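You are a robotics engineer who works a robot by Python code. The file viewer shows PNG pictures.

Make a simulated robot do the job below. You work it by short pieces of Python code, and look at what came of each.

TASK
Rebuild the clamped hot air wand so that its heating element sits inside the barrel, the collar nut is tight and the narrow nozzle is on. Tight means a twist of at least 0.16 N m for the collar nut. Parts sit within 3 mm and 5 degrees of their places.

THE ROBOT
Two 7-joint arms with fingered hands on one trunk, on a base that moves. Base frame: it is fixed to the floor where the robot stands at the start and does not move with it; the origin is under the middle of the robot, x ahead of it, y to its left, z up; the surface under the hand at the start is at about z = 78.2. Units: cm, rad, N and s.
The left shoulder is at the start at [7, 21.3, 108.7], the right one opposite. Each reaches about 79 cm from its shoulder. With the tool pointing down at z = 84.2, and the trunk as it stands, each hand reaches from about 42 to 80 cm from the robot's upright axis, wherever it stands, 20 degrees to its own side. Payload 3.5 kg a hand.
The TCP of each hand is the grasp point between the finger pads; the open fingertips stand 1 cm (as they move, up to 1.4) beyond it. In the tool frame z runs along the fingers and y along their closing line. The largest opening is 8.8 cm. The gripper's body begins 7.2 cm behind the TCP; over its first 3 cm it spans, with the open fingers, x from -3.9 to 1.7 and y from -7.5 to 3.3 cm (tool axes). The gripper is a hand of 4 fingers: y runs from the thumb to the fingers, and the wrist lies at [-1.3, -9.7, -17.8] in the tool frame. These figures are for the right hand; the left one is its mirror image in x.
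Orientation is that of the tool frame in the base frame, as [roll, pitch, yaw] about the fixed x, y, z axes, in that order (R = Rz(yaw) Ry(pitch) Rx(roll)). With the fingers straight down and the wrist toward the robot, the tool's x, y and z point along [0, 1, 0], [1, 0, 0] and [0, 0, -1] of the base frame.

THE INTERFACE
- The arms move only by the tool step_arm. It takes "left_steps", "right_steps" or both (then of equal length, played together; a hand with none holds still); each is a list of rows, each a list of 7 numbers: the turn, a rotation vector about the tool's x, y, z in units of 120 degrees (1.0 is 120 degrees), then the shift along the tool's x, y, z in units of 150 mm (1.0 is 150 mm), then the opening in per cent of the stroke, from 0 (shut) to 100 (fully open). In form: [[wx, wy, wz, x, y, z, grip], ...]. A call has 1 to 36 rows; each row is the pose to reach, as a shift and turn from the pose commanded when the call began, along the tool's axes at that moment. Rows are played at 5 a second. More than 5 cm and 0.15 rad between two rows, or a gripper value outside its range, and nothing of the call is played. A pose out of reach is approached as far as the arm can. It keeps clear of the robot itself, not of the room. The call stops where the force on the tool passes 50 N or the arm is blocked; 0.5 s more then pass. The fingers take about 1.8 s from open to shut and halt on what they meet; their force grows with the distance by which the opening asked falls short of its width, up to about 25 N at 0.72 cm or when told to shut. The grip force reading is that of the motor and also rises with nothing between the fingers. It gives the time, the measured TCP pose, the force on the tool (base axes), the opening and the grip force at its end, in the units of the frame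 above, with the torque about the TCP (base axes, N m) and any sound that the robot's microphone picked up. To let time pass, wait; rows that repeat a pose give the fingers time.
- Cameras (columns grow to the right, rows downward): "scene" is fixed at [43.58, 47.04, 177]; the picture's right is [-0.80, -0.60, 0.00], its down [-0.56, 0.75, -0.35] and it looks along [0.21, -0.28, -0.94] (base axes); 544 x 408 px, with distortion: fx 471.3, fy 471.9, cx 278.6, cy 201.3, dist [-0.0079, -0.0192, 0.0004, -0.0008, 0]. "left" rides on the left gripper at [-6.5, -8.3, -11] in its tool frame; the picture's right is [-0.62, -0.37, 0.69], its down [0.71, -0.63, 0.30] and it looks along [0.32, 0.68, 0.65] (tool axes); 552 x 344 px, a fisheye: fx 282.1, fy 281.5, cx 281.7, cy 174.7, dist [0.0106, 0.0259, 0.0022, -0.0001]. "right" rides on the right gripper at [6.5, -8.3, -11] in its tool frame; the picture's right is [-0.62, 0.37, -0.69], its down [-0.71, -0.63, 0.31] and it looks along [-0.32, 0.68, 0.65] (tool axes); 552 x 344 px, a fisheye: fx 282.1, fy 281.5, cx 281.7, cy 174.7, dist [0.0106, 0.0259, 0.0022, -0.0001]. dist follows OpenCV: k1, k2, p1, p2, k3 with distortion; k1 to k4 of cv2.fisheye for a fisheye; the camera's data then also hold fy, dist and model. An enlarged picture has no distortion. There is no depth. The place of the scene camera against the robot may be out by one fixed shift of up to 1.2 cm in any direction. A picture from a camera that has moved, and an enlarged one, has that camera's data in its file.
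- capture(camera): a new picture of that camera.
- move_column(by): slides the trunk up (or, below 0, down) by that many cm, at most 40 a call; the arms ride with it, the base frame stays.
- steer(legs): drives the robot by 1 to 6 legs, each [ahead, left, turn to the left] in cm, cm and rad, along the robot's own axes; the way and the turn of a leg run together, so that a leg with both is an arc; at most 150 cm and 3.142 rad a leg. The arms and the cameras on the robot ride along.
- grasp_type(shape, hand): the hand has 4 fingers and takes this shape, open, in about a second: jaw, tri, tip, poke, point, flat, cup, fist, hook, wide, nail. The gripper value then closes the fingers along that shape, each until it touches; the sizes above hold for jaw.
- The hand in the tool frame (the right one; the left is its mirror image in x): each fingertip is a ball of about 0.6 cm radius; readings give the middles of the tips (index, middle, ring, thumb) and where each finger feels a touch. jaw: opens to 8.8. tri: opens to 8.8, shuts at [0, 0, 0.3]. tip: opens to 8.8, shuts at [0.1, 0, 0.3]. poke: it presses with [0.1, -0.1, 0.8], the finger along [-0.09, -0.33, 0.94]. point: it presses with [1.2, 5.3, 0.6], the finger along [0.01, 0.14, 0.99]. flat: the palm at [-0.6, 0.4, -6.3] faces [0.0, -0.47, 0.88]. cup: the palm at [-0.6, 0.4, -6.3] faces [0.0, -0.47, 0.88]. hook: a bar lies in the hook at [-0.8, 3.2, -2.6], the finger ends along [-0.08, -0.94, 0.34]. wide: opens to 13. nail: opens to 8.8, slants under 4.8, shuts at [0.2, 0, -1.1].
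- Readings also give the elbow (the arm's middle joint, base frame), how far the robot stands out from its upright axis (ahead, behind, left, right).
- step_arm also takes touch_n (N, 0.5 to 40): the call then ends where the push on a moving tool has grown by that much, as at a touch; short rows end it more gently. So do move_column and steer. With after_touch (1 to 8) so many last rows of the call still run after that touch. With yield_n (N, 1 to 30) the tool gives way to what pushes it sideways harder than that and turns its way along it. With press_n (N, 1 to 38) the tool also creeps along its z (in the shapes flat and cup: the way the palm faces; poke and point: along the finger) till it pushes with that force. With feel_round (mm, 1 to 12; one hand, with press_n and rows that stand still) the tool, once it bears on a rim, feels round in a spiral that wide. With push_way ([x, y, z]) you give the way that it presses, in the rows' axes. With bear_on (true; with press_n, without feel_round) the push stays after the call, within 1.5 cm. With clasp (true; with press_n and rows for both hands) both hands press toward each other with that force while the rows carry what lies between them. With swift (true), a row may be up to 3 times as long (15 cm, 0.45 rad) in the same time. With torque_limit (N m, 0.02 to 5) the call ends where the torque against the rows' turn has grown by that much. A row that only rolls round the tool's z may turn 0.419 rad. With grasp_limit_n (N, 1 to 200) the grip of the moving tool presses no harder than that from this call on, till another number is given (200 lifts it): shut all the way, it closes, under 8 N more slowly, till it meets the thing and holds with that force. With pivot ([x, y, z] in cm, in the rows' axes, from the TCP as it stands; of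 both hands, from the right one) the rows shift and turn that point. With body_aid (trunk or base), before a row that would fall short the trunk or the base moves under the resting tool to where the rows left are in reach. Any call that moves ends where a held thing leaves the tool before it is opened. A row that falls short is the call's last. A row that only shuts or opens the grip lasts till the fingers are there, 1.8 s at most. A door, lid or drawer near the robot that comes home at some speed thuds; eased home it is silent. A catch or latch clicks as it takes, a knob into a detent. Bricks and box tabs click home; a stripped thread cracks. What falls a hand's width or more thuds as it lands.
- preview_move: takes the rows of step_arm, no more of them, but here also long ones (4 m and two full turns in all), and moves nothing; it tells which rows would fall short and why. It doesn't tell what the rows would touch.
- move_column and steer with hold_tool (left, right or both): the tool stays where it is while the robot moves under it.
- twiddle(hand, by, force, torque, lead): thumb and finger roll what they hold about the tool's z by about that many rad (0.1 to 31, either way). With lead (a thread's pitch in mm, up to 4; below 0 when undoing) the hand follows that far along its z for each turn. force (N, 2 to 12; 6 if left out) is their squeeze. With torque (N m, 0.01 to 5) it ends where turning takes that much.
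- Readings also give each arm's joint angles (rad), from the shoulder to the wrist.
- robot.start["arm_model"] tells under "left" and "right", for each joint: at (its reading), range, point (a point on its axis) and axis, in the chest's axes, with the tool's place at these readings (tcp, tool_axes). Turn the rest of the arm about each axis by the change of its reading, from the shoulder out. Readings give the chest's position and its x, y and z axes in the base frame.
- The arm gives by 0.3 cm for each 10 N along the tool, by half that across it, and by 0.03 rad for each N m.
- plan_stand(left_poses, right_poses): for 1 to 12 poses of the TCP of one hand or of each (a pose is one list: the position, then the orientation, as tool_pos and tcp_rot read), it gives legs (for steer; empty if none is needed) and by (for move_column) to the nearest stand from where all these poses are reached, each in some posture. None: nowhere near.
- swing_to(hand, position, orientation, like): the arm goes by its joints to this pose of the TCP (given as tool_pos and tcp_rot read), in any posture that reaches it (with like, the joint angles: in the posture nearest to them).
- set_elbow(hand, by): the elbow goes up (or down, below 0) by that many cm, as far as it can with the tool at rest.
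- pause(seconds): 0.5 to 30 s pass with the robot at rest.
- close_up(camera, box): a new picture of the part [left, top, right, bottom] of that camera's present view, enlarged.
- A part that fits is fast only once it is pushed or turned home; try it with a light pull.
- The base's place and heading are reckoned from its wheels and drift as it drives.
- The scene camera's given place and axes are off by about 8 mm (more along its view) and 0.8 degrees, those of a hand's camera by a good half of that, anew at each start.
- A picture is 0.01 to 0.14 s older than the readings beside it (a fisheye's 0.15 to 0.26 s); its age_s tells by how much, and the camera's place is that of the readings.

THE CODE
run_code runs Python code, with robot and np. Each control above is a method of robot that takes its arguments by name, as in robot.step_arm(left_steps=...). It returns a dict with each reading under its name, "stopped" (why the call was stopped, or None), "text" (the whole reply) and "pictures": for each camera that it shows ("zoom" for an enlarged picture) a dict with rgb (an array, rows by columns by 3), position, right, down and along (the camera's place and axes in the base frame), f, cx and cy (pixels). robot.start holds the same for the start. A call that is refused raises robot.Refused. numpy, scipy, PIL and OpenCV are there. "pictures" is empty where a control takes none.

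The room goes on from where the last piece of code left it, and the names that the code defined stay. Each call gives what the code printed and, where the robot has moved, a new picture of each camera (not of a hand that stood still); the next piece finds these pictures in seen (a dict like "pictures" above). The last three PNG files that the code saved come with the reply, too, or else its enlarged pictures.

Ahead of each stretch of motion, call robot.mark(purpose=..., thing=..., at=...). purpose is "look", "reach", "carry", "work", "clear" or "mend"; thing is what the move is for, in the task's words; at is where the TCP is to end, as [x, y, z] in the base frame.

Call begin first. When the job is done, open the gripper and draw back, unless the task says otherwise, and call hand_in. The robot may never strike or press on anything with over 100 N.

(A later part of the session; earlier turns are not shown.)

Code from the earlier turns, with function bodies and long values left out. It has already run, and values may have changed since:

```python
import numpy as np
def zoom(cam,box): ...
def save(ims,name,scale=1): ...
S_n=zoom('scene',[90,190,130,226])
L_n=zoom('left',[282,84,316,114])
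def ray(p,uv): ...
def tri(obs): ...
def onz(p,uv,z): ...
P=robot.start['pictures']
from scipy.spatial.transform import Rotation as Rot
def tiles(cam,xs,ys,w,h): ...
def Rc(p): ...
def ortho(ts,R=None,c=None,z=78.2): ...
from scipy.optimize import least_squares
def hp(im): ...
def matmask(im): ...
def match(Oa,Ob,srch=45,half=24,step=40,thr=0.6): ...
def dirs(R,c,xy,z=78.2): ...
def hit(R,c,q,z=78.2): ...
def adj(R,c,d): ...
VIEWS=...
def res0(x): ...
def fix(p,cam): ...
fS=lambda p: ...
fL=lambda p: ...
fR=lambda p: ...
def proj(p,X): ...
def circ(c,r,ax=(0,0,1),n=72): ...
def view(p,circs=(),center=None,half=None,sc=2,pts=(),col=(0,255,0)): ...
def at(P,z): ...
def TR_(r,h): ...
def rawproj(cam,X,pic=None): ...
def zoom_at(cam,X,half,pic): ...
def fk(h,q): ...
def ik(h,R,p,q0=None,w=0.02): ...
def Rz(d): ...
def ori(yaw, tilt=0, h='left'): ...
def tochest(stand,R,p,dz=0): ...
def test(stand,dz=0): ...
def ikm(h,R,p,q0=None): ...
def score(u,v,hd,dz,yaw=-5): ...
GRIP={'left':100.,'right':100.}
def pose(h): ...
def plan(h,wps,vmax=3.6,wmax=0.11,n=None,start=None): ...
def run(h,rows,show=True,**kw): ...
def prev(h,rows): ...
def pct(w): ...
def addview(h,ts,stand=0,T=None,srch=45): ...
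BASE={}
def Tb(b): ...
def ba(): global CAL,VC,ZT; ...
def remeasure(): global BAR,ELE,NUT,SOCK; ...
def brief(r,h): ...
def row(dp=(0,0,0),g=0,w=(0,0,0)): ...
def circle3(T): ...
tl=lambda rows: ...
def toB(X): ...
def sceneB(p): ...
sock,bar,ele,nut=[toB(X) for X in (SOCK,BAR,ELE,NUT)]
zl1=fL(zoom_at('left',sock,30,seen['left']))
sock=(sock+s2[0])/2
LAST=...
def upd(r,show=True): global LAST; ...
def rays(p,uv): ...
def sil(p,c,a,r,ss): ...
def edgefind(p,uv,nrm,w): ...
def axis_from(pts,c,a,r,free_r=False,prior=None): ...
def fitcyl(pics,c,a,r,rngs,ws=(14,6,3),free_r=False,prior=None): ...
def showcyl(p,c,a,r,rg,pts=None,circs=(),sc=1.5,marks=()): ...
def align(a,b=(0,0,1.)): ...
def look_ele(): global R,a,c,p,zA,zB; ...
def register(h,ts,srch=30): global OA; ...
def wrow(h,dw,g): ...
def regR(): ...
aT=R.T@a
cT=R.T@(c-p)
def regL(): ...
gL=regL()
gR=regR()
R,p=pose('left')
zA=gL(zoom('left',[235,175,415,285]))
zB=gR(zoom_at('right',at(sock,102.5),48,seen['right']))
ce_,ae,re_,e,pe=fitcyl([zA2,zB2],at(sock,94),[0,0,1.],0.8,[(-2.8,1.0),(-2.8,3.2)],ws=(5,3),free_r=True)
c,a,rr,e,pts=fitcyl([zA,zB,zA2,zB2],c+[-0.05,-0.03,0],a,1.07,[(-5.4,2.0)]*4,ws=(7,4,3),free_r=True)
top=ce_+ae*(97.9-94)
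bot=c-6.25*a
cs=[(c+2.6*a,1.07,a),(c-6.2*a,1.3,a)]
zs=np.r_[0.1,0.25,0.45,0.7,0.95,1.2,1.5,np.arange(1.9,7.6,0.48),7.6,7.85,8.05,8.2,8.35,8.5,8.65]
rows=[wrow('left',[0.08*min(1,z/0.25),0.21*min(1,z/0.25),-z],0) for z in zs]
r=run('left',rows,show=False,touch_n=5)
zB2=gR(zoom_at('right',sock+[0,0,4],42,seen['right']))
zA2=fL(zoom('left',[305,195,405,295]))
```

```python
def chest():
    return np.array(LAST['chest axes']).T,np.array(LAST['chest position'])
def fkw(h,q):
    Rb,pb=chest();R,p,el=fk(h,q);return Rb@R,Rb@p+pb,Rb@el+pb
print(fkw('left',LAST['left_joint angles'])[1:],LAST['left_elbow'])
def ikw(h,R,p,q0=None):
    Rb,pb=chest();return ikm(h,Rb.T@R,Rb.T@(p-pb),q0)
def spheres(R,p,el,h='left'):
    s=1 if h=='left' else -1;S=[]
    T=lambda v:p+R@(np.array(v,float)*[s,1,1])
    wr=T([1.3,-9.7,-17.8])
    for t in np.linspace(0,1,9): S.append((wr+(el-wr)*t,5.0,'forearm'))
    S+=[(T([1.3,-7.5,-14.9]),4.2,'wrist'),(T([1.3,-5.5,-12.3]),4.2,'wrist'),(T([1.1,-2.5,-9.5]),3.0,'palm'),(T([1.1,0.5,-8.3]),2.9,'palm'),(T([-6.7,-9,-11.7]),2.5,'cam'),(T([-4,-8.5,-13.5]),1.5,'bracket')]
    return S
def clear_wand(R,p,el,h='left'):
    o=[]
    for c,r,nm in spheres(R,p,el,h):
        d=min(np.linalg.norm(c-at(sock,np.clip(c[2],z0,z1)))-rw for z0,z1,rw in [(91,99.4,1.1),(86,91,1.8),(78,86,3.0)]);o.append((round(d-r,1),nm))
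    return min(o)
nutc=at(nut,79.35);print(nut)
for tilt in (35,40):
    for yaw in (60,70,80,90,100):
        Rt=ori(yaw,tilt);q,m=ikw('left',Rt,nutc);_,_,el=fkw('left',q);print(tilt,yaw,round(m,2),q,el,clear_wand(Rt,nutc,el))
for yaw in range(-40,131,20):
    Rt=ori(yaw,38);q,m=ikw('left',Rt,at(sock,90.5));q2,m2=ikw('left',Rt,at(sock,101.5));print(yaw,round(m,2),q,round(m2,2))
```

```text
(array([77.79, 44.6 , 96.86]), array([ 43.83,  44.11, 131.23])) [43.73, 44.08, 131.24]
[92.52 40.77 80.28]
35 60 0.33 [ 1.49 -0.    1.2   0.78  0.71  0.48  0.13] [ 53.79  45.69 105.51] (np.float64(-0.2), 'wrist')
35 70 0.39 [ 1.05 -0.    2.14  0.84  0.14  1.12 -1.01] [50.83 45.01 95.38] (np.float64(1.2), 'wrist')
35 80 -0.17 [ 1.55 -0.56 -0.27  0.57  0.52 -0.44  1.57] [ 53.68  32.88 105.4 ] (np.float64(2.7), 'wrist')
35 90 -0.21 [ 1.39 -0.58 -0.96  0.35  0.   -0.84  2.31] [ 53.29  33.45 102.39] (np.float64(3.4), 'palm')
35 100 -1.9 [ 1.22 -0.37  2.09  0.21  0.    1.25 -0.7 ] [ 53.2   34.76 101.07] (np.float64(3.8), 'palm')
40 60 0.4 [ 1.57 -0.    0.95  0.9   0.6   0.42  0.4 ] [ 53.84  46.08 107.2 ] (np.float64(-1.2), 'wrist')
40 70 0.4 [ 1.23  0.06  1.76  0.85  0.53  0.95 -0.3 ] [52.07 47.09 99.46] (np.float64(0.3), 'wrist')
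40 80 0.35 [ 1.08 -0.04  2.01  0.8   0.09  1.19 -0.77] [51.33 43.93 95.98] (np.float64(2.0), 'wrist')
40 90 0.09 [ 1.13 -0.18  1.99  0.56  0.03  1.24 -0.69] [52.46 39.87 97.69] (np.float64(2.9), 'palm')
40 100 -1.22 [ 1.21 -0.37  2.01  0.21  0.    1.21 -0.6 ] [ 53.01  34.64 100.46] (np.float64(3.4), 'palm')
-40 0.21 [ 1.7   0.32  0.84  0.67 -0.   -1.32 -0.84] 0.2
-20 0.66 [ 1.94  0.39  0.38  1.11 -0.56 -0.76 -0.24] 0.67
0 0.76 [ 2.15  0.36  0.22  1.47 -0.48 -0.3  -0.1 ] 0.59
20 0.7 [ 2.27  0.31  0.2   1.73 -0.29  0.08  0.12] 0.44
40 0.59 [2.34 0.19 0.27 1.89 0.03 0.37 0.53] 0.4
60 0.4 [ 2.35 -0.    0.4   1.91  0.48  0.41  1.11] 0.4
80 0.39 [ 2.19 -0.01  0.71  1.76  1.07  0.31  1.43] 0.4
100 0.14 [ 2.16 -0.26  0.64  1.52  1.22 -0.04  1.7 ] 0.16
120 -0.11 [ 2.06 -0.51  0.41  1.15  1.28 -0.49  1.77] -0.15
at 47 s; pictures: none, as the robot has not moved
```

```python
Rb0,pb0=chest();qn=np.array(LAST['left_joint angles'])
def trial(dx,dy,dth):
    Rb=Rz(dth)@Rb0;pb=pb0+[dx,dy,0];o=[]
    f=lambda h,R,p,q0=None:ikm(h,Rb.T@R,Rb.T@(p-pb),q0)
    for yaw in (80,90):
        q,m=f('left',ori(yaw,38),nutc,[2.0,-0.1,0.4,1.2,0.7,0,1.2]);el=Rb@fk('left',q)[2]+pb;o.append((yaw,round(m,2),q.round(2).tolist(),clear_wand(ori(yaw,38),nutc,el)[0]))
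    t=[round(f('left',ori(y,38),at(sock,90.5))[1],2) for y in (-45,-30,90,105)]
    u=round(f('left',ori(85,38),at(sock,102))[1],2)
    n=[round(f('right',ori(y,0,'right'),at(sock,101.5))[1],2) for y in (40,60)]
    print((dx,dy,dth),o,t,u,n)
for d in [(5,0,0),(5,-4,0),(7,-3,0),(7,-6,0),(7,-6,4),(9,-5,3)]: trial(*d)
```

```text
(5, 0, 0) [(80, 0.4, [1.36, 0.03, 1.57, 0.95, 1.07, 1.01, 0.44], np.float64(2.3)), (90, 0.4, [1.13, -0.0, 1.98, 0.93, 0.74, 1.43, -0.05], np.float64(3.1))] [0.52, 0.79, 0.26, 0.12] 0.37 [0.27, 0.38]
(5, -4, 0) [(80, 0.4, [1.59, -0.0, 1.04, 1.0, 1.03, 0.59, 0.8], np.float64(2.3)), (90, 0.4, [1.26, 0.04, 1.8, 0.85, 1.01, 1.21, 0.29], np.float64(3.1))] [0.4, 0.67, 0.36, 0.21] 0.39 [0.08, 0.2]
(7, -3, 0) [(80, 0.39, [1.65, -0.01, 0.96, 1.14, 1.08, 0.58, 0.97], np.float64(2.3)), (90, 0.23, [1.59, -0.14, 0.99, 0.92, 1.23, 0.53, 1.07], np.float64(3.1))] [0.57, 0.82, 0.33, 0.19] 0.34 [0.15, 0.27]
(7, -6, 0) [(80, 0.4, [1.72, -0.0, 0.79, 1.19, 0.97, 0.47, 1.04], np.float64(2.3)), (90, 0.3, [1.63, -0.08, 0.9, 0.98, 1.16, 0.47, 1.09], np.float64(3.1))] [0.47, 0.72, 0.4, 0.26] 0.36 [-0.01, 0.12]
(7, -6, 4) [(80, 0.4, [1.6, -0.0, 1.05, 1.06, 1.0, 0.61, 0.77], np.float64(2.3)), (90, 0.4, [1.3, 0.02, 1.71, 0.88, 1.07, 1.14, 0.37], np.float64(3.1))] [0.37, 0.62, 0.37, 0.22] 0.39 [0.11, 0.24]
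(9, -5, 3) [(80, 0.4, [1.68, -0.0, 0.93, 1.22, 1.05, 0.58, 0.99], np.float64(2.3)), (90, 0.26, [1.63, -0.13, 0.93, 1.03, 1.21, 0.5, 1.13], np.float64(3.1))] [0.56, 0.8, 0.35, 0.21] 0.34 [0.14, 0.27]
at 47 s; pictures: none, as the robot has not moved
```

```python
def rows_world(h,rows,start=None):
    R0,p0=pose(h) if start is None else start
    return [(R0@Rot.from_rotvec(np.array(x[:3])*np.radians(120)).as_matrix(),p0+R0@np.array(x[3:6])*15) for x in rows]
def check(h,rows,skip=0):
    q=np.array(LAST[h+'_joint angles']);o=[]
    for R,p in rows_world(h,rows)[skip:]:
        q,m=ikw(h,R,p,q);o.append((float(clear_wand(R,p,fkw(h,q)[2],h)[0]),round(m,2)))
    print(o)
YN,TILT=83,38
R,p=pose('left');g=pct(4.6);GRIP['left']=g
hov=np.array([nut[0]-7,nut[1]+3,100.5])
wps=[(R,p+[0,0,4.8],g),(ori(35,17),np.array([81.5,44.3,103.6]),pct(6.5)),(ori(YN,TILT),hov,100)]
rows=plan('left',wps,vmax=2.6,wmax=0.125);print(len(rows));check('left',rows);pv=prev('left',rows)
print('right after shift',ikm('right',Rb0.T@ori(82.5,0,'right'),Rb0.T@(np.array([79.1,14.7,99.8])-pb0-[7,-3,0])))
```

```text
21
[(2.5, 0.4), (3.8, 0.4), (5.5, 0.4), (6.7, 0.4), (7.2, 0.4), (7.6, 0.4), (7.9, 0.4), (8.2, 0.41), (8.3, 0.43), (8.3, 0.44), (8.2, 0.45), (8.1, 0.45), (7.8, 0.43), (7.4, 0.41), (6.8, 0.4), (6.1, 0.4), (5.4, 0.4), (4.5, 0.38), (3.8, 0.34), (3.4, 0.3), (3.1, 0.29)]
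every row is in reach
left fingertips at the last pose, as now bent (base frame): [[86.5, 45.0, 100.5], [85.4, 45.1, 99.7], [80.5, 44.0, 103.4], [85.5, 42.4, 100.2]]
right after shift (array([ 2.73, -0.06, -0.3 ,  1.96, -0.92, -0.43, -0.82]), 0.23278939982364333)
at 47 s; pictures: scene
```

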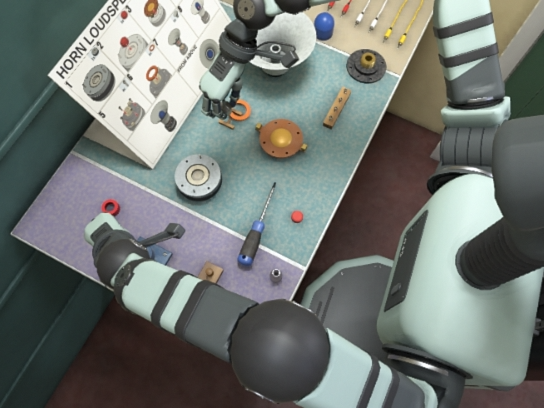

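```python
robot.mark(purpose='clear',thing='barrel',at=[78.0,44.8,101.6])
r=run('left',[row(g=pct(3.0)),row(g=g)],show=False)
robot.mark(purpose='reach',thing='collar nut',at=[float(nut[0]),float(nut[1]),79.5])
R,p=pose('left');wps[0]=(R,p+[0,0,4.8],g)
r=run('left',plan('left',wps,vmax=2.6,wmax=0.125),show=False);brief(r,'left')
r=upd(robot.grasp_type(shape='tip',hand='left'),False);GRIP['left']=100
hd=LAST['robot x, y, heading'][2];d=Rz(-np.degrees(hd))@[7,-3,0]
r=upd(robot.steer(legs=[[float(d[0]),float(d[1]),0.0]],hold_tool='right'))
```

```text
t 53.4 stopped None
  tool_pos [85.54, 43.8, 100.42]
  tcp_rot [3.141, 0.654, 3.018]
  wrist_force [0.1, 0.3, 0.3]
  ft_torque [0.0, -0.01, 0.02]
  gripper_width 8.69
  grasp_force 0.1
  fingertips [[-0.75, 4.51, 0.36], [0.7, 4.98, 0.28], [2.04, -0.57, -4.64], [0.04, -5.04, 0.13]]
  joint angles [2.379, -0.278, 0.461, 1.368, 0.827, -0.209, 1.332]
 > right_touch: [[0.38, 0.97, 0.29], [-0.67, 1.31, 0.33], -, [0.0, -1.21, 0.21]]
 > left joints allow a turn about the tool's z of: [2.967, -0.524]
time_s: 56.9
left_tool_pos: [92.57, 40.72, 100.39]
left_tcp_rot: [3.138, 0.654, 3.012]
left_wrist_force: [-0.3, 0.1, 0.1]
left_ft_torque: [0.0, -0.01, 0.04]
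left_gripper_width: 8.38
left_grasp_force: 0.1
left_shape: tip
left_fingertips: [[0.0, 4.61, 0.31], [0.67, -0.3, -3.92], [2.04, -0.57, -4.64], [0.02, -5.0, 0.15]]
left_joint angles: [2.377, -0.279, 0.461, 1.365, 0.827, -0.209, 1.33]
left_elbow: [54.79, 33.76, 127.33]
right_tool_pos: [79.05, 14.37, 99.75]
right_tcp_rot: [3.139, 0.001, 3.01]
right_wrist_force: [-0.6, 0.8, -0.4]
right_ft_torque: [-0.01, -0.02, 0.0]
right_gripper_width: 1.89
right_grasp_force: 13.8
right_shape: tri
right_fingertips: [[0.62, 1.18, 0.26], [-0.74, 1.63, 0.28], [-2.1, -0.34, -5.41], [0.02, -1.63, 0.18]]
right_touch: [[0.49, 1.0, 0.3], [-0.74, 1.24, 0.31], -, [-0.07, -1.18, 0.17]]
right_joint angles: [2.683, 0.681, 0.52, 2.016, 0.295, -0.525, -1.22]
right_elbow: [62.18, -16.92, 128.84]
trunk travel left (down, up): [-65.0, 19.0]
robot x, y, heading: [31.67, 14.35, 0.302]
stands out: [69.2, 26.5, 27.7, 46.6]
chest position: [31.95, 14.15, 108.72]
chest axes: [[0.954, 0.2997, -0.0034], [-0.2997, 0.954, 0.0014], [0.0037, -0.0003, 1.0]]
at 57 s; pictures: scene, left
```

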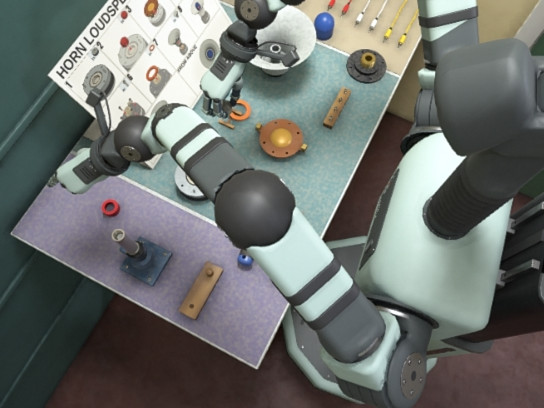

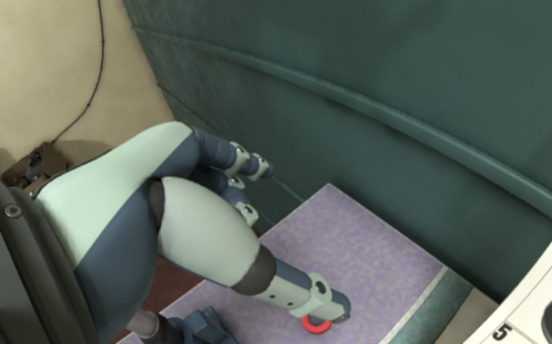

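```python
gR=regR()
gL=register('left',[zoom('left',b) for b in [[250,180,350,280],[330,200,430,300],[330,260,430,344],[180,270,300,344]]])
P1=robot.capture(camera='right')['pictures']['right']
print('card apex',tri([(fS(P['scene']),(49,76)),(fR(P['right']),(372,88))]))
zS=sceneB(zoom('scene',[92,192,128,226]))
print('nut',onz(zS,proj(zS,nut)[0],80.25))
cn=[(nut,1.8),(nut,1.12),(at(nut,ZT),1.8)]
zA=gL(zoom('left',[285,300,350,344]));zB=gR(zoom_at('right',at(sock,94.5),46,P1))
cb=[(at(sock,99.35),1.07),(sock,1.3)]
save([view(zS,cn,sc=1),view(zA,cn,sc=1),view(zB,cb,sc=1)],'a.png')
zc=zoom('right',[330,200,552,344]);save([zc,P1],'b.png')
```

```text
right matches 200 correction deg [-0.05  0.13 -0.15] cm(base) [0.07 0.18 0.04] res mm 0.048
left matches 14 correction deg [ 0.02  0.21 -0.07] cm(base) [ 0.31 -0.3   0.1 ] res mm 0.035
card apex (array([ 96.5 ,  12.89, 109.  ]), [19.65, 19.65])
nut [92.54 40.77 80.25]
at 57 s; pictures: a.png, b.png
```

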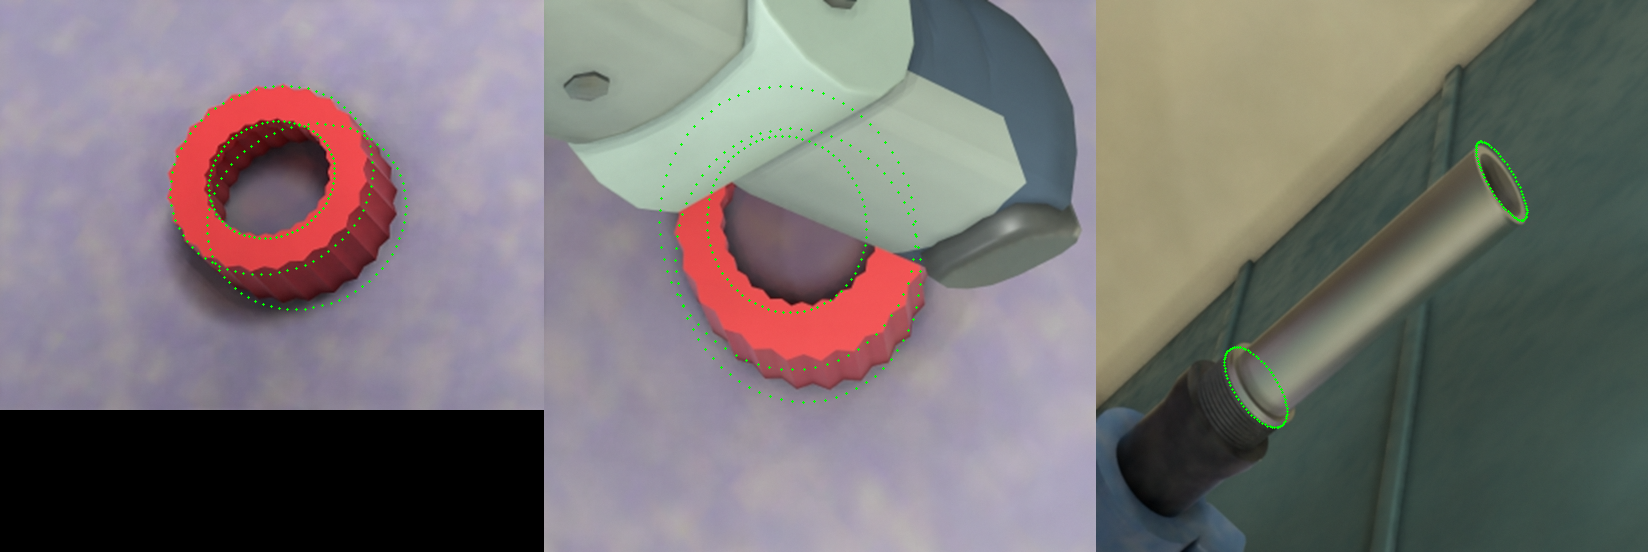

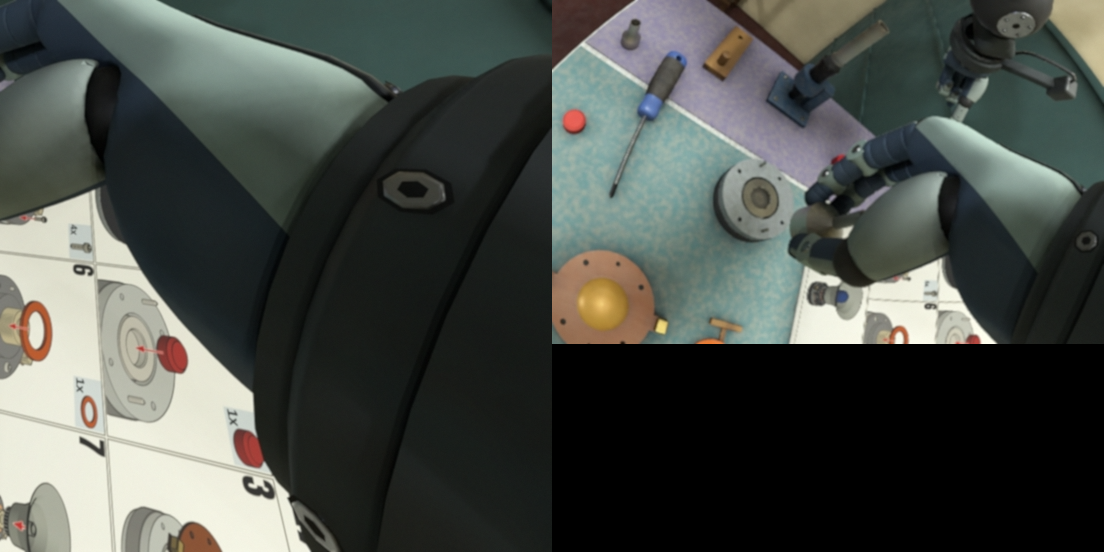

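```python
Rv,cv_=VIEWS[4]['nom'];pv_=dict(P['left']);pv_.update(right=Rv[:,0],down=Rv[:,1],along=Rv[:,2],position=cv_)
apex=tri([(fS(P['scene']),(49,76)),(fL(pv_),(99,141))]);print('apex',apex,'foot',onz(fS(P['scene']),(152,167),ZT))
def fitcirc(pics,c,r,ws=(6,3),ax=(0,0,1),arc=None,free_r=True):
    c=np.array(c,float)
    for w in ws:
        pts=[]
        for p in pics:
            X=circ(c,r,ax,90)
            if arc is not None: X=X[arc(X-c,p['position']-c)]
            uv=proj(p,X);n=proj(p,c+(X-c)*1.01)-uv;n/=np.linalg.norm(n,axis=1,keepdims=True);pts.append((p,edgefind(p,uv,n,w)))
        axx=np.array(ax,float)
        def f(x):
            o=[]
            for p,uv in pts:
                d=rays(p,uv);t=((x[:3]-p['position'])@axx)/(d@axx);o.append(np.linalg.norm(p['position']+d*t[:,None]-x[:3],axis=1)-x[3])
            return np.r_[np.concatenate(o),(x[3]-r)*(1e-3 if free_r else 10),(x[:3]-c)*1e-3]
        s=least_squares(f,np.r_[c,r],loss='cauchy',f_scale=0.03);c,r=s.x[:3],s.x[3]
    return c,r,np.median(np.abs(s.fun))
Ln=sceneB(S_n);Lq=fL(L_n);Rb,t=Tb(BASE[1]);Lq.update(position=toB(Lq['position']),right=Rb.T@Lq['right'],down=Rb.T@Lq['down'],along=Rb.T@Lq['along'])
print(fitcirc([zS,Lq,zl1],nut,1.12))
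for hgt in (1.6,):
    cn=[(nut,1.8),(nut,1.12),(nut-[0,0,hgt],1.8)]
    save([view(zS,cn,center=nut,half=150,sc=2),view(Lq,cn,center=nut,half=100,sc=3),view(zl1,cn,center=nut,half=150,sc=2)],'a.png')
```

```text
apex (array([106.57,  30.62, 104.86]), [0.1, 0.1]) foot [92.97 27.46 78.31]
(array([92.75, 40.76, 80.03]), np.float64(1.10026181948573), np.float64(0.024264642340138698))
at 57 s; pictures: a.png
```

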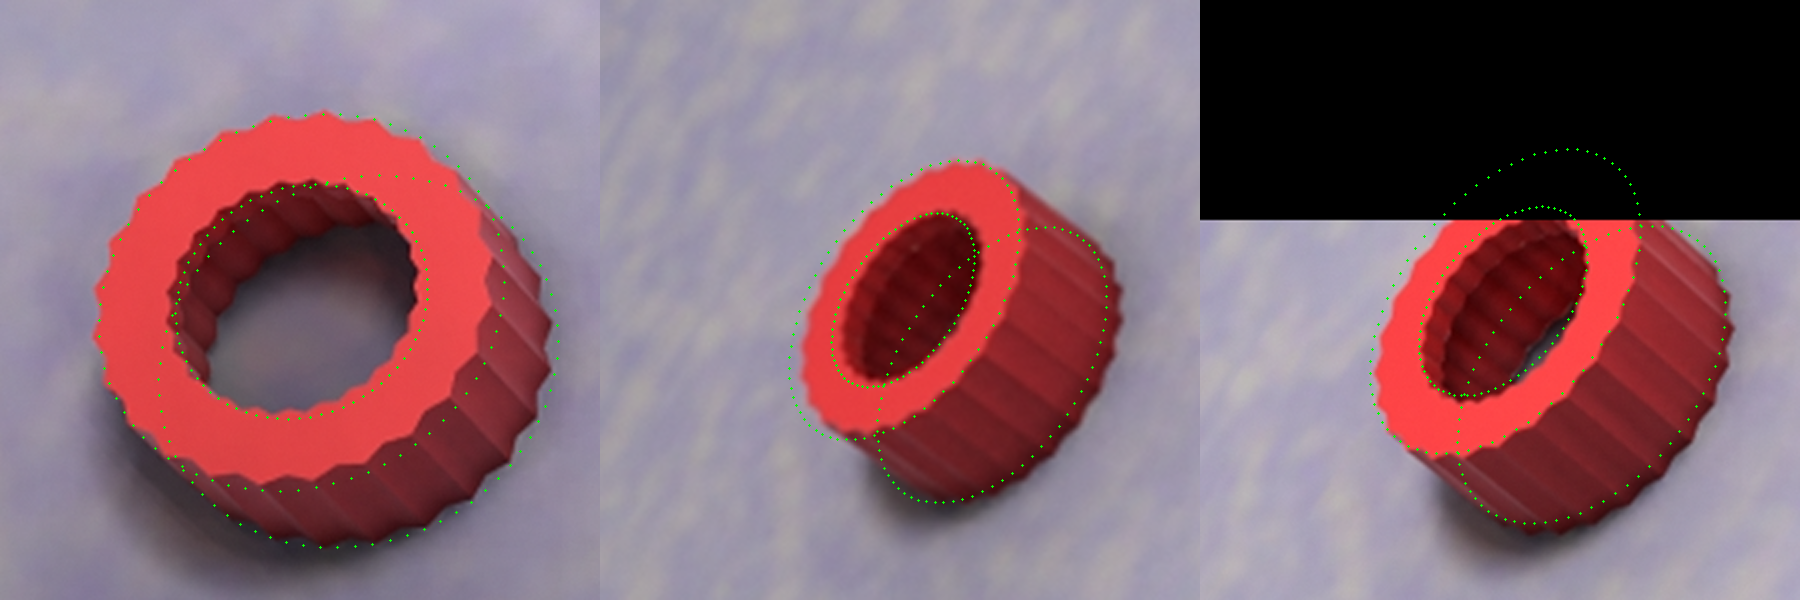

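```python
nut=np.array([92.75,40.76,80.03]);RN=ori(YN,TILT)
tg=at(nut,82.6)-RN@[0.1,0.3,0]-[0.1,-0.1,0]
rows=plan('left',[(RN,at(tg,88),pct(6.2)),(RN,tg,pct(5.6))],vmax=2.8);check('left',rows);pv=prev('left',rows)
if 'every row is in reach' in pv['text']:
    r=run('left',rows,show=False);brief(r,'left');print(r['left_elbow'])
```

```text
[(6.8, 0.29), (5.8, 0.29), (5.2, 0.3), (4.9, 0.3), (4.7, 0.3), (4.7, 0.3), (4.4, 0.31), (3.8, 0.32), (3.5, 0.32)]
every row is in reach
left fingertips at the last pose, as now bent (base frame): [[93.4, 45.0, 82.5], [89.7, 40.5, 85.3], [88.1, 40.4, 85.1], [92.1, 35.5, 82.6]]
t 59.1 stopped None
  tool_pos [92.76, 40.36, 82.63]
  tcp_rot [3.138, 0.666, 3.012]
  wrist_force [0.0, -0.6, 0.2]
  ft_torque [-0.01, -0.01, 0.01]
  gripper_width 5.6
  grasp_force 0.0
  fingertips [[-0.04, 3.42, 0.26], [0.75, -0.32, -4.04], [2.14, -0.56, -4.56], [-0.02, -3.57, 0.19]]
  joint angles [1.88, -0.22, 0.586, 1.222, 0.986, 0.223, 1.316]
 > right_touch: [[0.54, 0.97, 0.23], [-0.65, 1.28, 0.34], -, [-0.03, -1.31, 0.2]]
 > left joints allow a turn about the tool's z of: [1.047, -3.142]
[60.54, 37.23, 115.01]
at 59 s; pictures: scene, left
```

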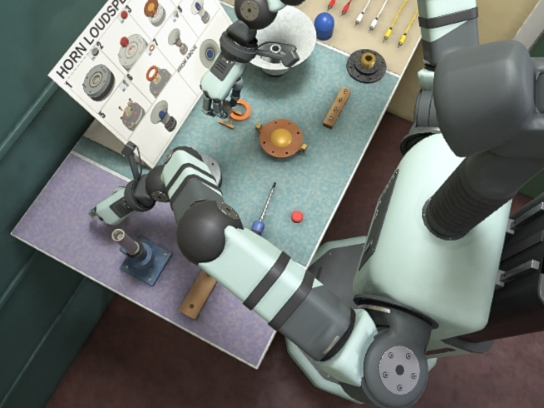

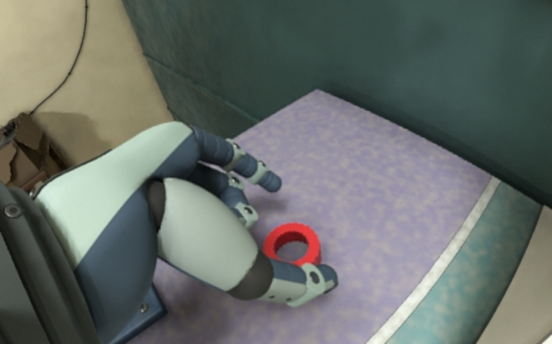

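```python
def regL(): return register('left',[zoom('left',b) for b in [[240,90,360,210],[330,130,450,250],[330,230,450,344],[170,250,330,344]]])
gL=regL();gR=regR();R,p=pose('left')
def truepose(g,h):
    """tool pose implied by the registered camera"""
    z=zoom(h,[260,160,300,190]);a_,b_=fix(z,h),g(z);Ra,Rb_=Rc(a_),Rc(b_);R,p=pose(h);D=Rb_@Ra.T
    return D@R,b_['position']+D@(p-a_['position'])
Rt,pt=truepose(gL,'left');print(pt,Rt.T@(nut-pt))
tips=np.array(LAST['left_fingertips'])@Rt.T+pt
zA=gL(zoom('left',[225,155,365,310]));zB=gR(zoom_at('right',at(nut,83),32,P1));zS=sceneB(zoom('scene',[78,175,150,235]))
cn=[(nut,1.78),(nut-[0,0,1.7],1.78)]
save([view(z,cn+[(t,0.6,t-z['position']) for t in tips],sc=1.3) for z in (zA,zB,zS)],'a.png')
```

```text
left matches 12 correction deg [ 0.04  0.05 -0.02] cm(base) [ 0.38 -0.27  0.38] res mm 0.04
right matches 194 correction deg [-0.02  0.08 -0.09] cm(base) [ 0.17  0.17 -0.02] res mm 0.04
[93.15 40.09 83.01] [2.23 0.6  2.05]
at 59 s; pictures: none, as the robot has not moved
```

View /workdir/runs/start0/a.png

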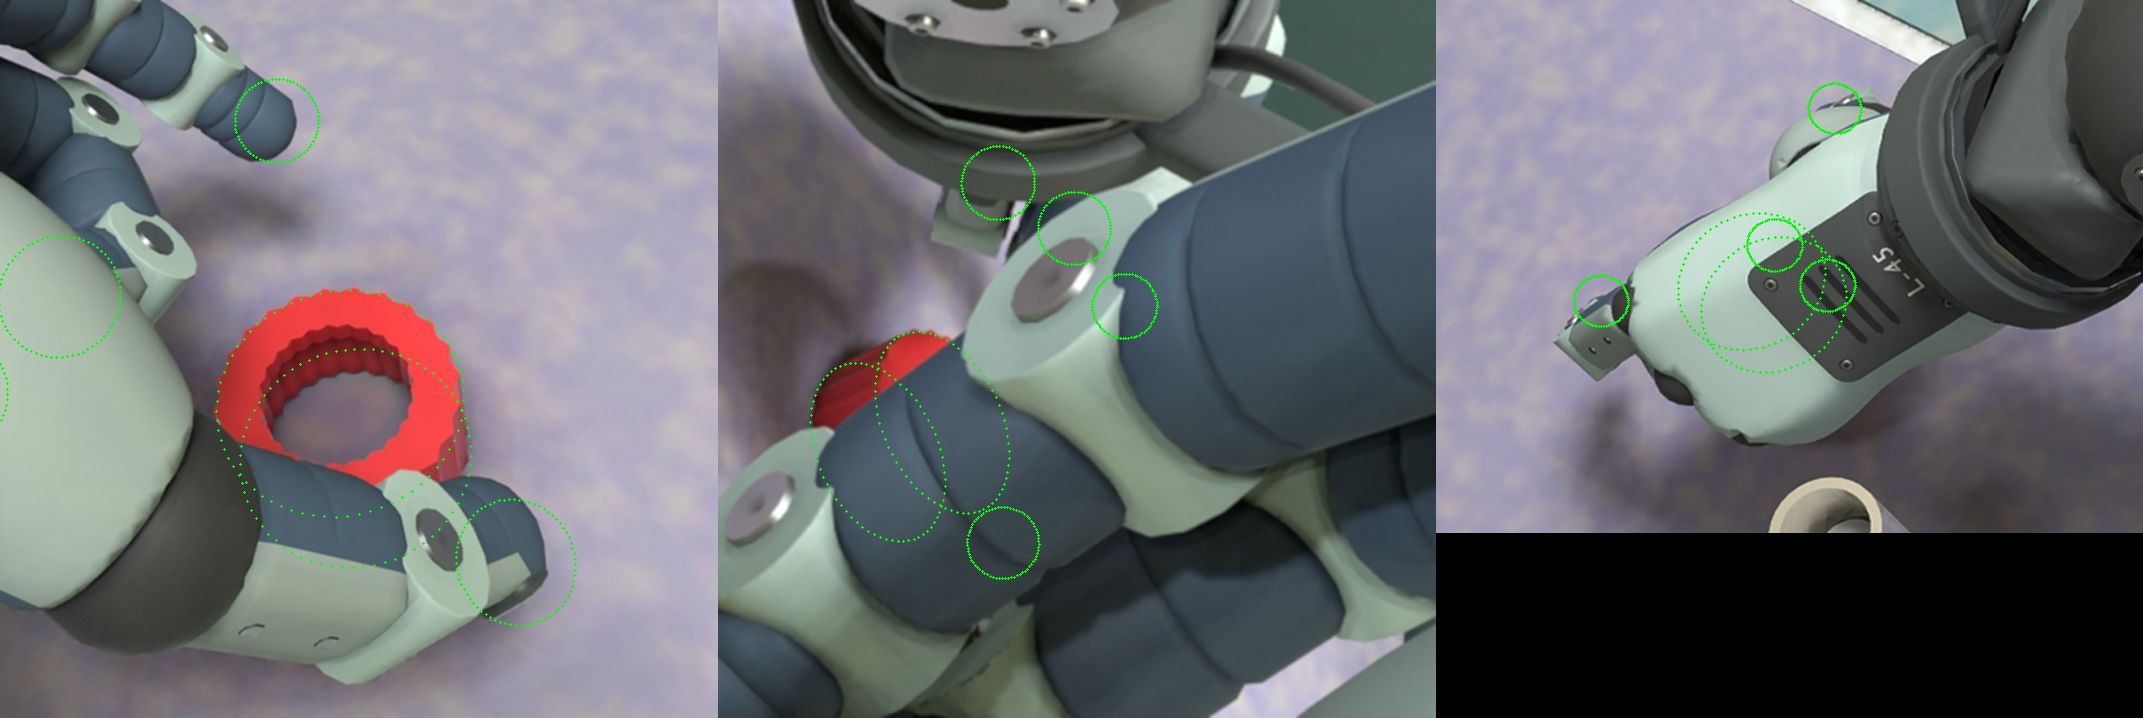

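```python
PIN=np.array([0.12,0.4,0.32])
dl=at(nut,79.36)-(pt+Rt@PIN);print(dl)
rows=[wrow('left',[dl[0]*min(1,k*2),dl[1]*min(1,k*2),dl[2]*k],pct(5.6-0.6*k)) for k in [0.12,0.27,0.42,0.57,0.72,0.85,0.94,1.0]]
r=run('left',rows,show=False,touch_n=4);brief(r,'left')
gL=regL();Rt,pt=truepose(gL,'left');print(pt+Rt@PIN)
tips=(np.array(LAST['left_fingertips'])+[0.17,0.4,0.1])@Rt.T+pt
zA=gL(zoom('left',[225,155,365,310]));zB=gR(zoom_at('right',at(nut,81),25,P1))
save([view(z,cn+[(t,0.6,t-z['position']) for t in tips],sc=1.3) for z in (zA,zB)],'a.png')
```

```text
[-0.56  0.29 -3.33]
t 61.1 stopped None
  tool_pos [92.16, 40.81, 79.42]
  tcp_rot [3.138, 0.666, 3.012]
  wrist_force [0.1, 0.7, 0.6]
  ft_torque [0.04, 0.0, 0.03]
  gripper_width 4.96
  grasp_force 0.1
  fingertips [[0.01, 3.1, 0.36], [0.75, -0.32, -4.04], [2.14, -0.56, -4.56], [-0.02, -3.21, 0.2]]
  joint angles [1.805, -0.223, 0.555, 1.201, 0.963, 0.271, 1.337]
 > right_touch: [[0.55, 1.02, 0.27], [-0.69, 1.36, 0.29], -, [-0.09, -1.13, 0.15]]
 > left joints allow a turn about the tool's z of: [1.047, -3.142]
left matches 6 correction deg [ 0.11  0.39 -0.17] cm(base) [ 0.2  -0.36  0.22] res mm 0.072
[92.62 40.8  79.31]
at 61 s; pictures: scene, left, a.png
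```

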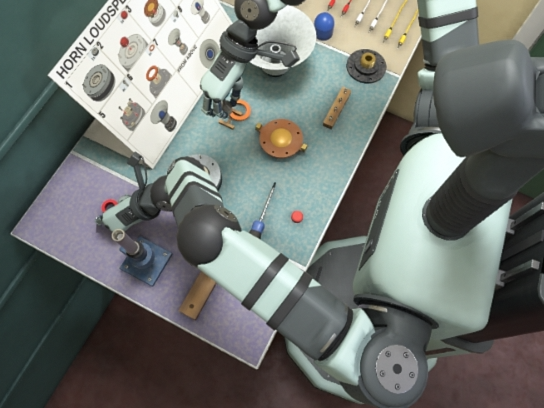

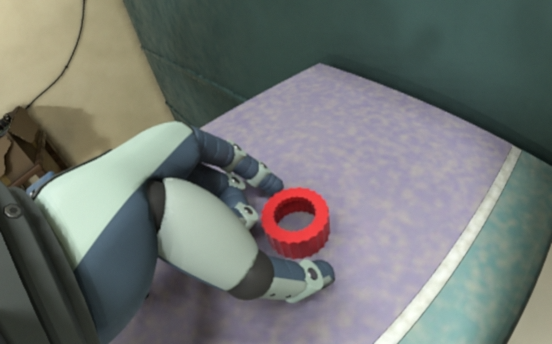

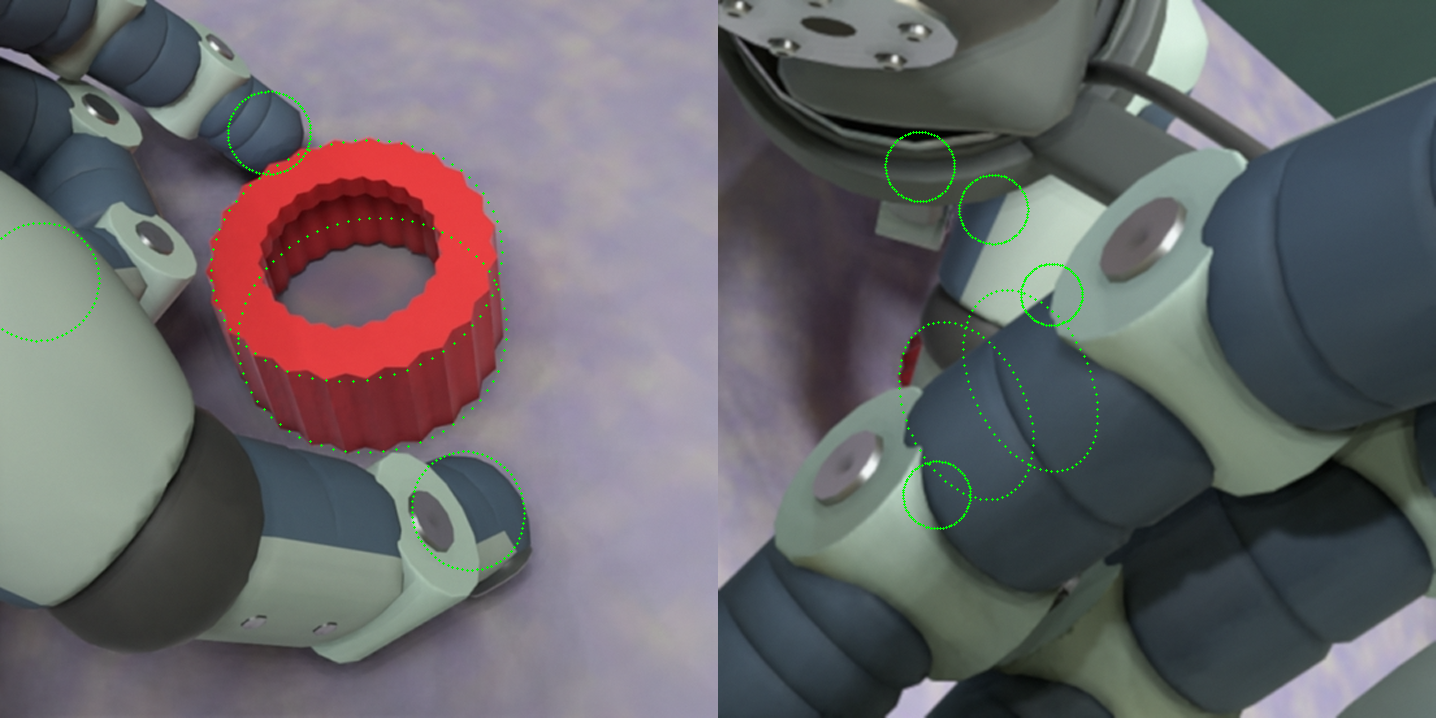

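```python
d=[0.12,-0.03,0]
r=run('left',[wrow('left',d,pct(4.5)),wrow('left',d,0)],show=False,grasp_limit_n=15);brief(r,'left')
gL=regL();Rt,pt=truepose(gL,'left');print(pt+Rt@PIN)
tips=(np.array(LAST['left_fingertips'])+[0.17,0.4,0.1])@Rt.T+pt
zA=gL(zoom('left',[235,165,355,295]));NUT_PIC=zoom('left',[235,165,355,295])
save([view(z,cn+[(t,0.6,t-z['position']) for t in tips],sc=1.5) for z in (zA,)],'a.png')
```

```text
t 62.5 stopped None
  tool_pos [92.27, 40.69, 79.39]
  tcp_rot [3.138, 0.666, 3.012]
  wrist_force [0.1, -0.2, 0.5]
  ft_torque [0.02, 0.03, 0.0]
  gripper_width 3.0
  grasp_force 14.7
  fingertips [[-0.2, 2.01, 0.28], [0.66, -0.27, -4.07], [2.07, -0.62, -4.85], [0.04, -2.2, 0.31]]
  joint angles [1.803, -0.225, 0.555, 1.192, 0.962, 0.267, 1.332]
 > left_touch: [[-0.1, 1.57, 0.29], -, -, [0.01, -1.73, 0.25]]
 > right_touch: [[0.45, 1.0, 0.37], [-0.69, 1.27, 0.28], -, [-0.09, -1.19, 0.14]]
 > left joints allow a turn about the tool's z of: [1.047, -3.142]
left matches 5 correction deg [ 0.08  0.23 -0.15] cm(base) [ 0.26 -0.35  0.15] res mm 0.084
[92.75 40.7  79.22]
at 62 s; pictures: scene, left, a.png
```

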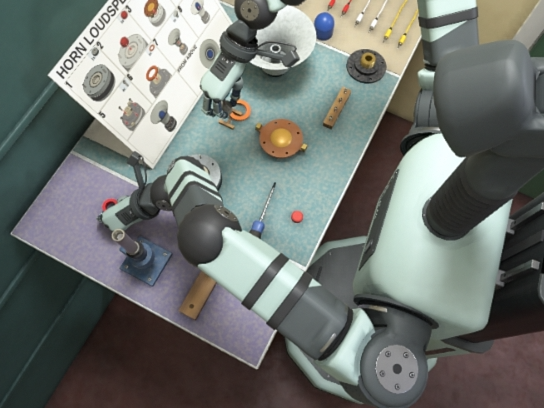

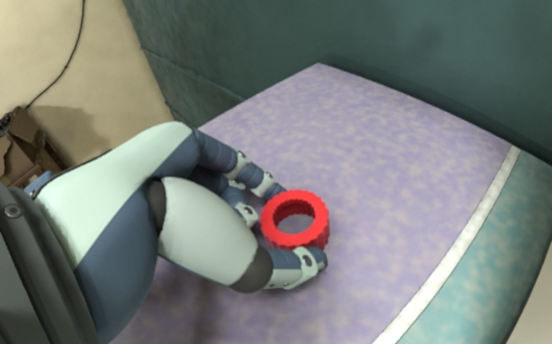

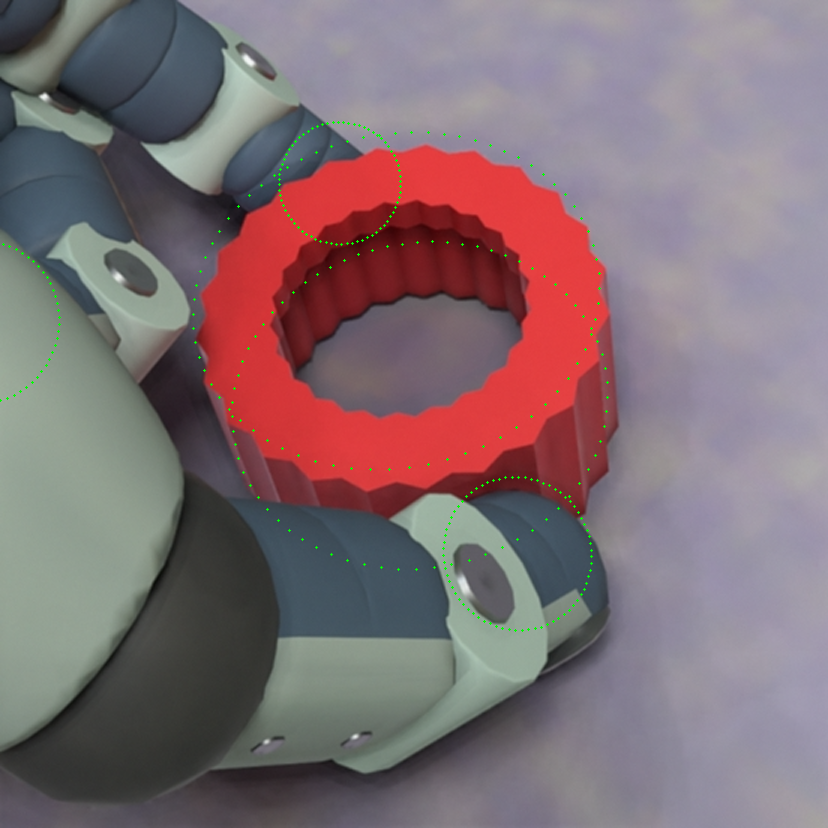

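```python
R,p=pose('left');GRIP['left']=0
nT=Rt.T@(np.array([92.73,40.57,80.03])-pt);axT=Rt.T@np.array([0,0,1.]);off=pt-p   # nut top centre and axis in the tool frame
btop=at(sock,99.35)+[0.01,0.04,0]
R1=Rz(7)@R;p1=btop+[0,0,1.7+0.8]-R1@nT-off;print(p1)
robot.mark(purpose='carry',thing='collar nut',at=[float(p1[0]),float(p1[1]),91.0])
wps=[(R,p+[0,0,5],0),(R,p+[-0.7,0,17],0),(Rz(3)@R,np.array([88.0,41.7,102.2]),0),(R1,p1+[2.5,-0.7,0.7],0),(R1,p1,0)]
rows=plan('left',wps,vmax=3.0);print(len(rows));check('left',rows);pv=prev('left',rows)
print(np.array([x[1] for x in rows_world('left',rows)]))
```

```text
[ 77.78  44.82 101.21]
16
[(2.7, 0.34), (2.9, 0.33), (3.5, 0.32), (4.0, 0.31), (4.3, 0.31), (4.3, 0.31), (4.2, 0.31), (4.5, 0.31), (5.2, 0.31), (5.8, 0.31), (5.3, 0.33), (4.7, 0.34), (4.7, 0.37), (5.4, 0.37), (5.8, 0.35), (6.0, 0.34)]
every row is in reach
left fingertips at the last pose, as now bent (base frame): [[78.0, 46.8, 101.0], [74.6, 44.5, 104.1], [73.1, 44.2, 103.7], [77.9, 42.6, 101.0]]
[[ 92.27  40.69  80.1 ]
 [ 92.27  40.69  81.61]
 [ 92.27  40.69  83.91]
 [ 92.25  40.69  86.5 ]
 [ 92.16  40.69  89.14]
 [ 92.01  40.69  91.75]
 [ 91.8   40.69  94.29]
 [ 91.52  40.69  96.7 ]
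 [ 90.57  40.94  99.49]
 [ 88.97  41.41 101.77]
 [ 87.16  41.96 102.19]
 [ 84.77  42.71 102.14]
 [ 82.1   43.56 102.03]
 [ 79.84  44.24 101.85]
 [ 78.43  44.64 101.44]
 [ 77.78  44.82 101.21]]
at 62 s; pictures: scene
```

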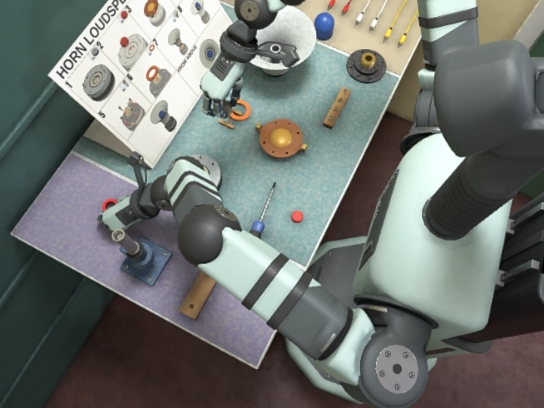

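```python
r=run('left',rows,show=False);brief(r,'left')
gL=register('left',[zoom('left',b) for b in [[240,150,360,260],[330,170,450,290],[330,250,450,344],[200,260,330,344],[420,230,530,344]]]);gR=regR()
Rt,pt=truepose(gL,'left');nc=pt+Rt@nT;na=Rt@axT;print(nc-btop,na)
zA=gL(zoom('left',[235,165,355,295]));zB=gR(zoom_at('right',btop+[0,0,1],30,P1))
cs=[(nc,1.78,na),(nc-1.7*na,1.78,na),(btop,1.07)]
save([view(z,cs,sc=1.5) for z in (zA,zB)],'a.png')
```

```text
t 66.2 stopped None
  tool_pos [77.79, 44.97, 101.27]
  tcp_rot [3.14, 0.664, 3.138]
  wrist_force [-0.3, 0.2, 0.1]
  ft_torque [-0.02, 0.01, -0.03]
  gripper_width 2.76
  grasp_force 14.4
  fingertips [[0.02, 1.93, 0.3], [0.65, -0.21, -4.89], [2.18, -0.43, -5.45], [0.04, -2.2, 0.31]]
  joint angles [2.564, 0.105, 0.785, 2.04, 1.225, 0.035, 1.571]
 > left_touch: [[0.12, 1.6, 0.35], -, -, [0.02, -1.75, 0.32]]
 > right_touch: [[0.42, 0.99, 0.32], [-0.72, 1.34, 0.39], -, [-0.03, -1.16, 0.16]]
 > left joints allow a turn about the tool's z of: [1.047, -2.443]
left matches 18 correction deg [-0.04  0.03  0.  ] cm(base) [ 0.72 -0.48  0.15] res mm 0.034
right matches 205 correction deg [-0.02  0.1  -0.09] cm(base) [0.13 0.15 0.01] res mm 0.044
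[0.41 0.03 2.55] [0.01 0.   1.  ]
at 66 s; pictures: scene, left, a.png
```

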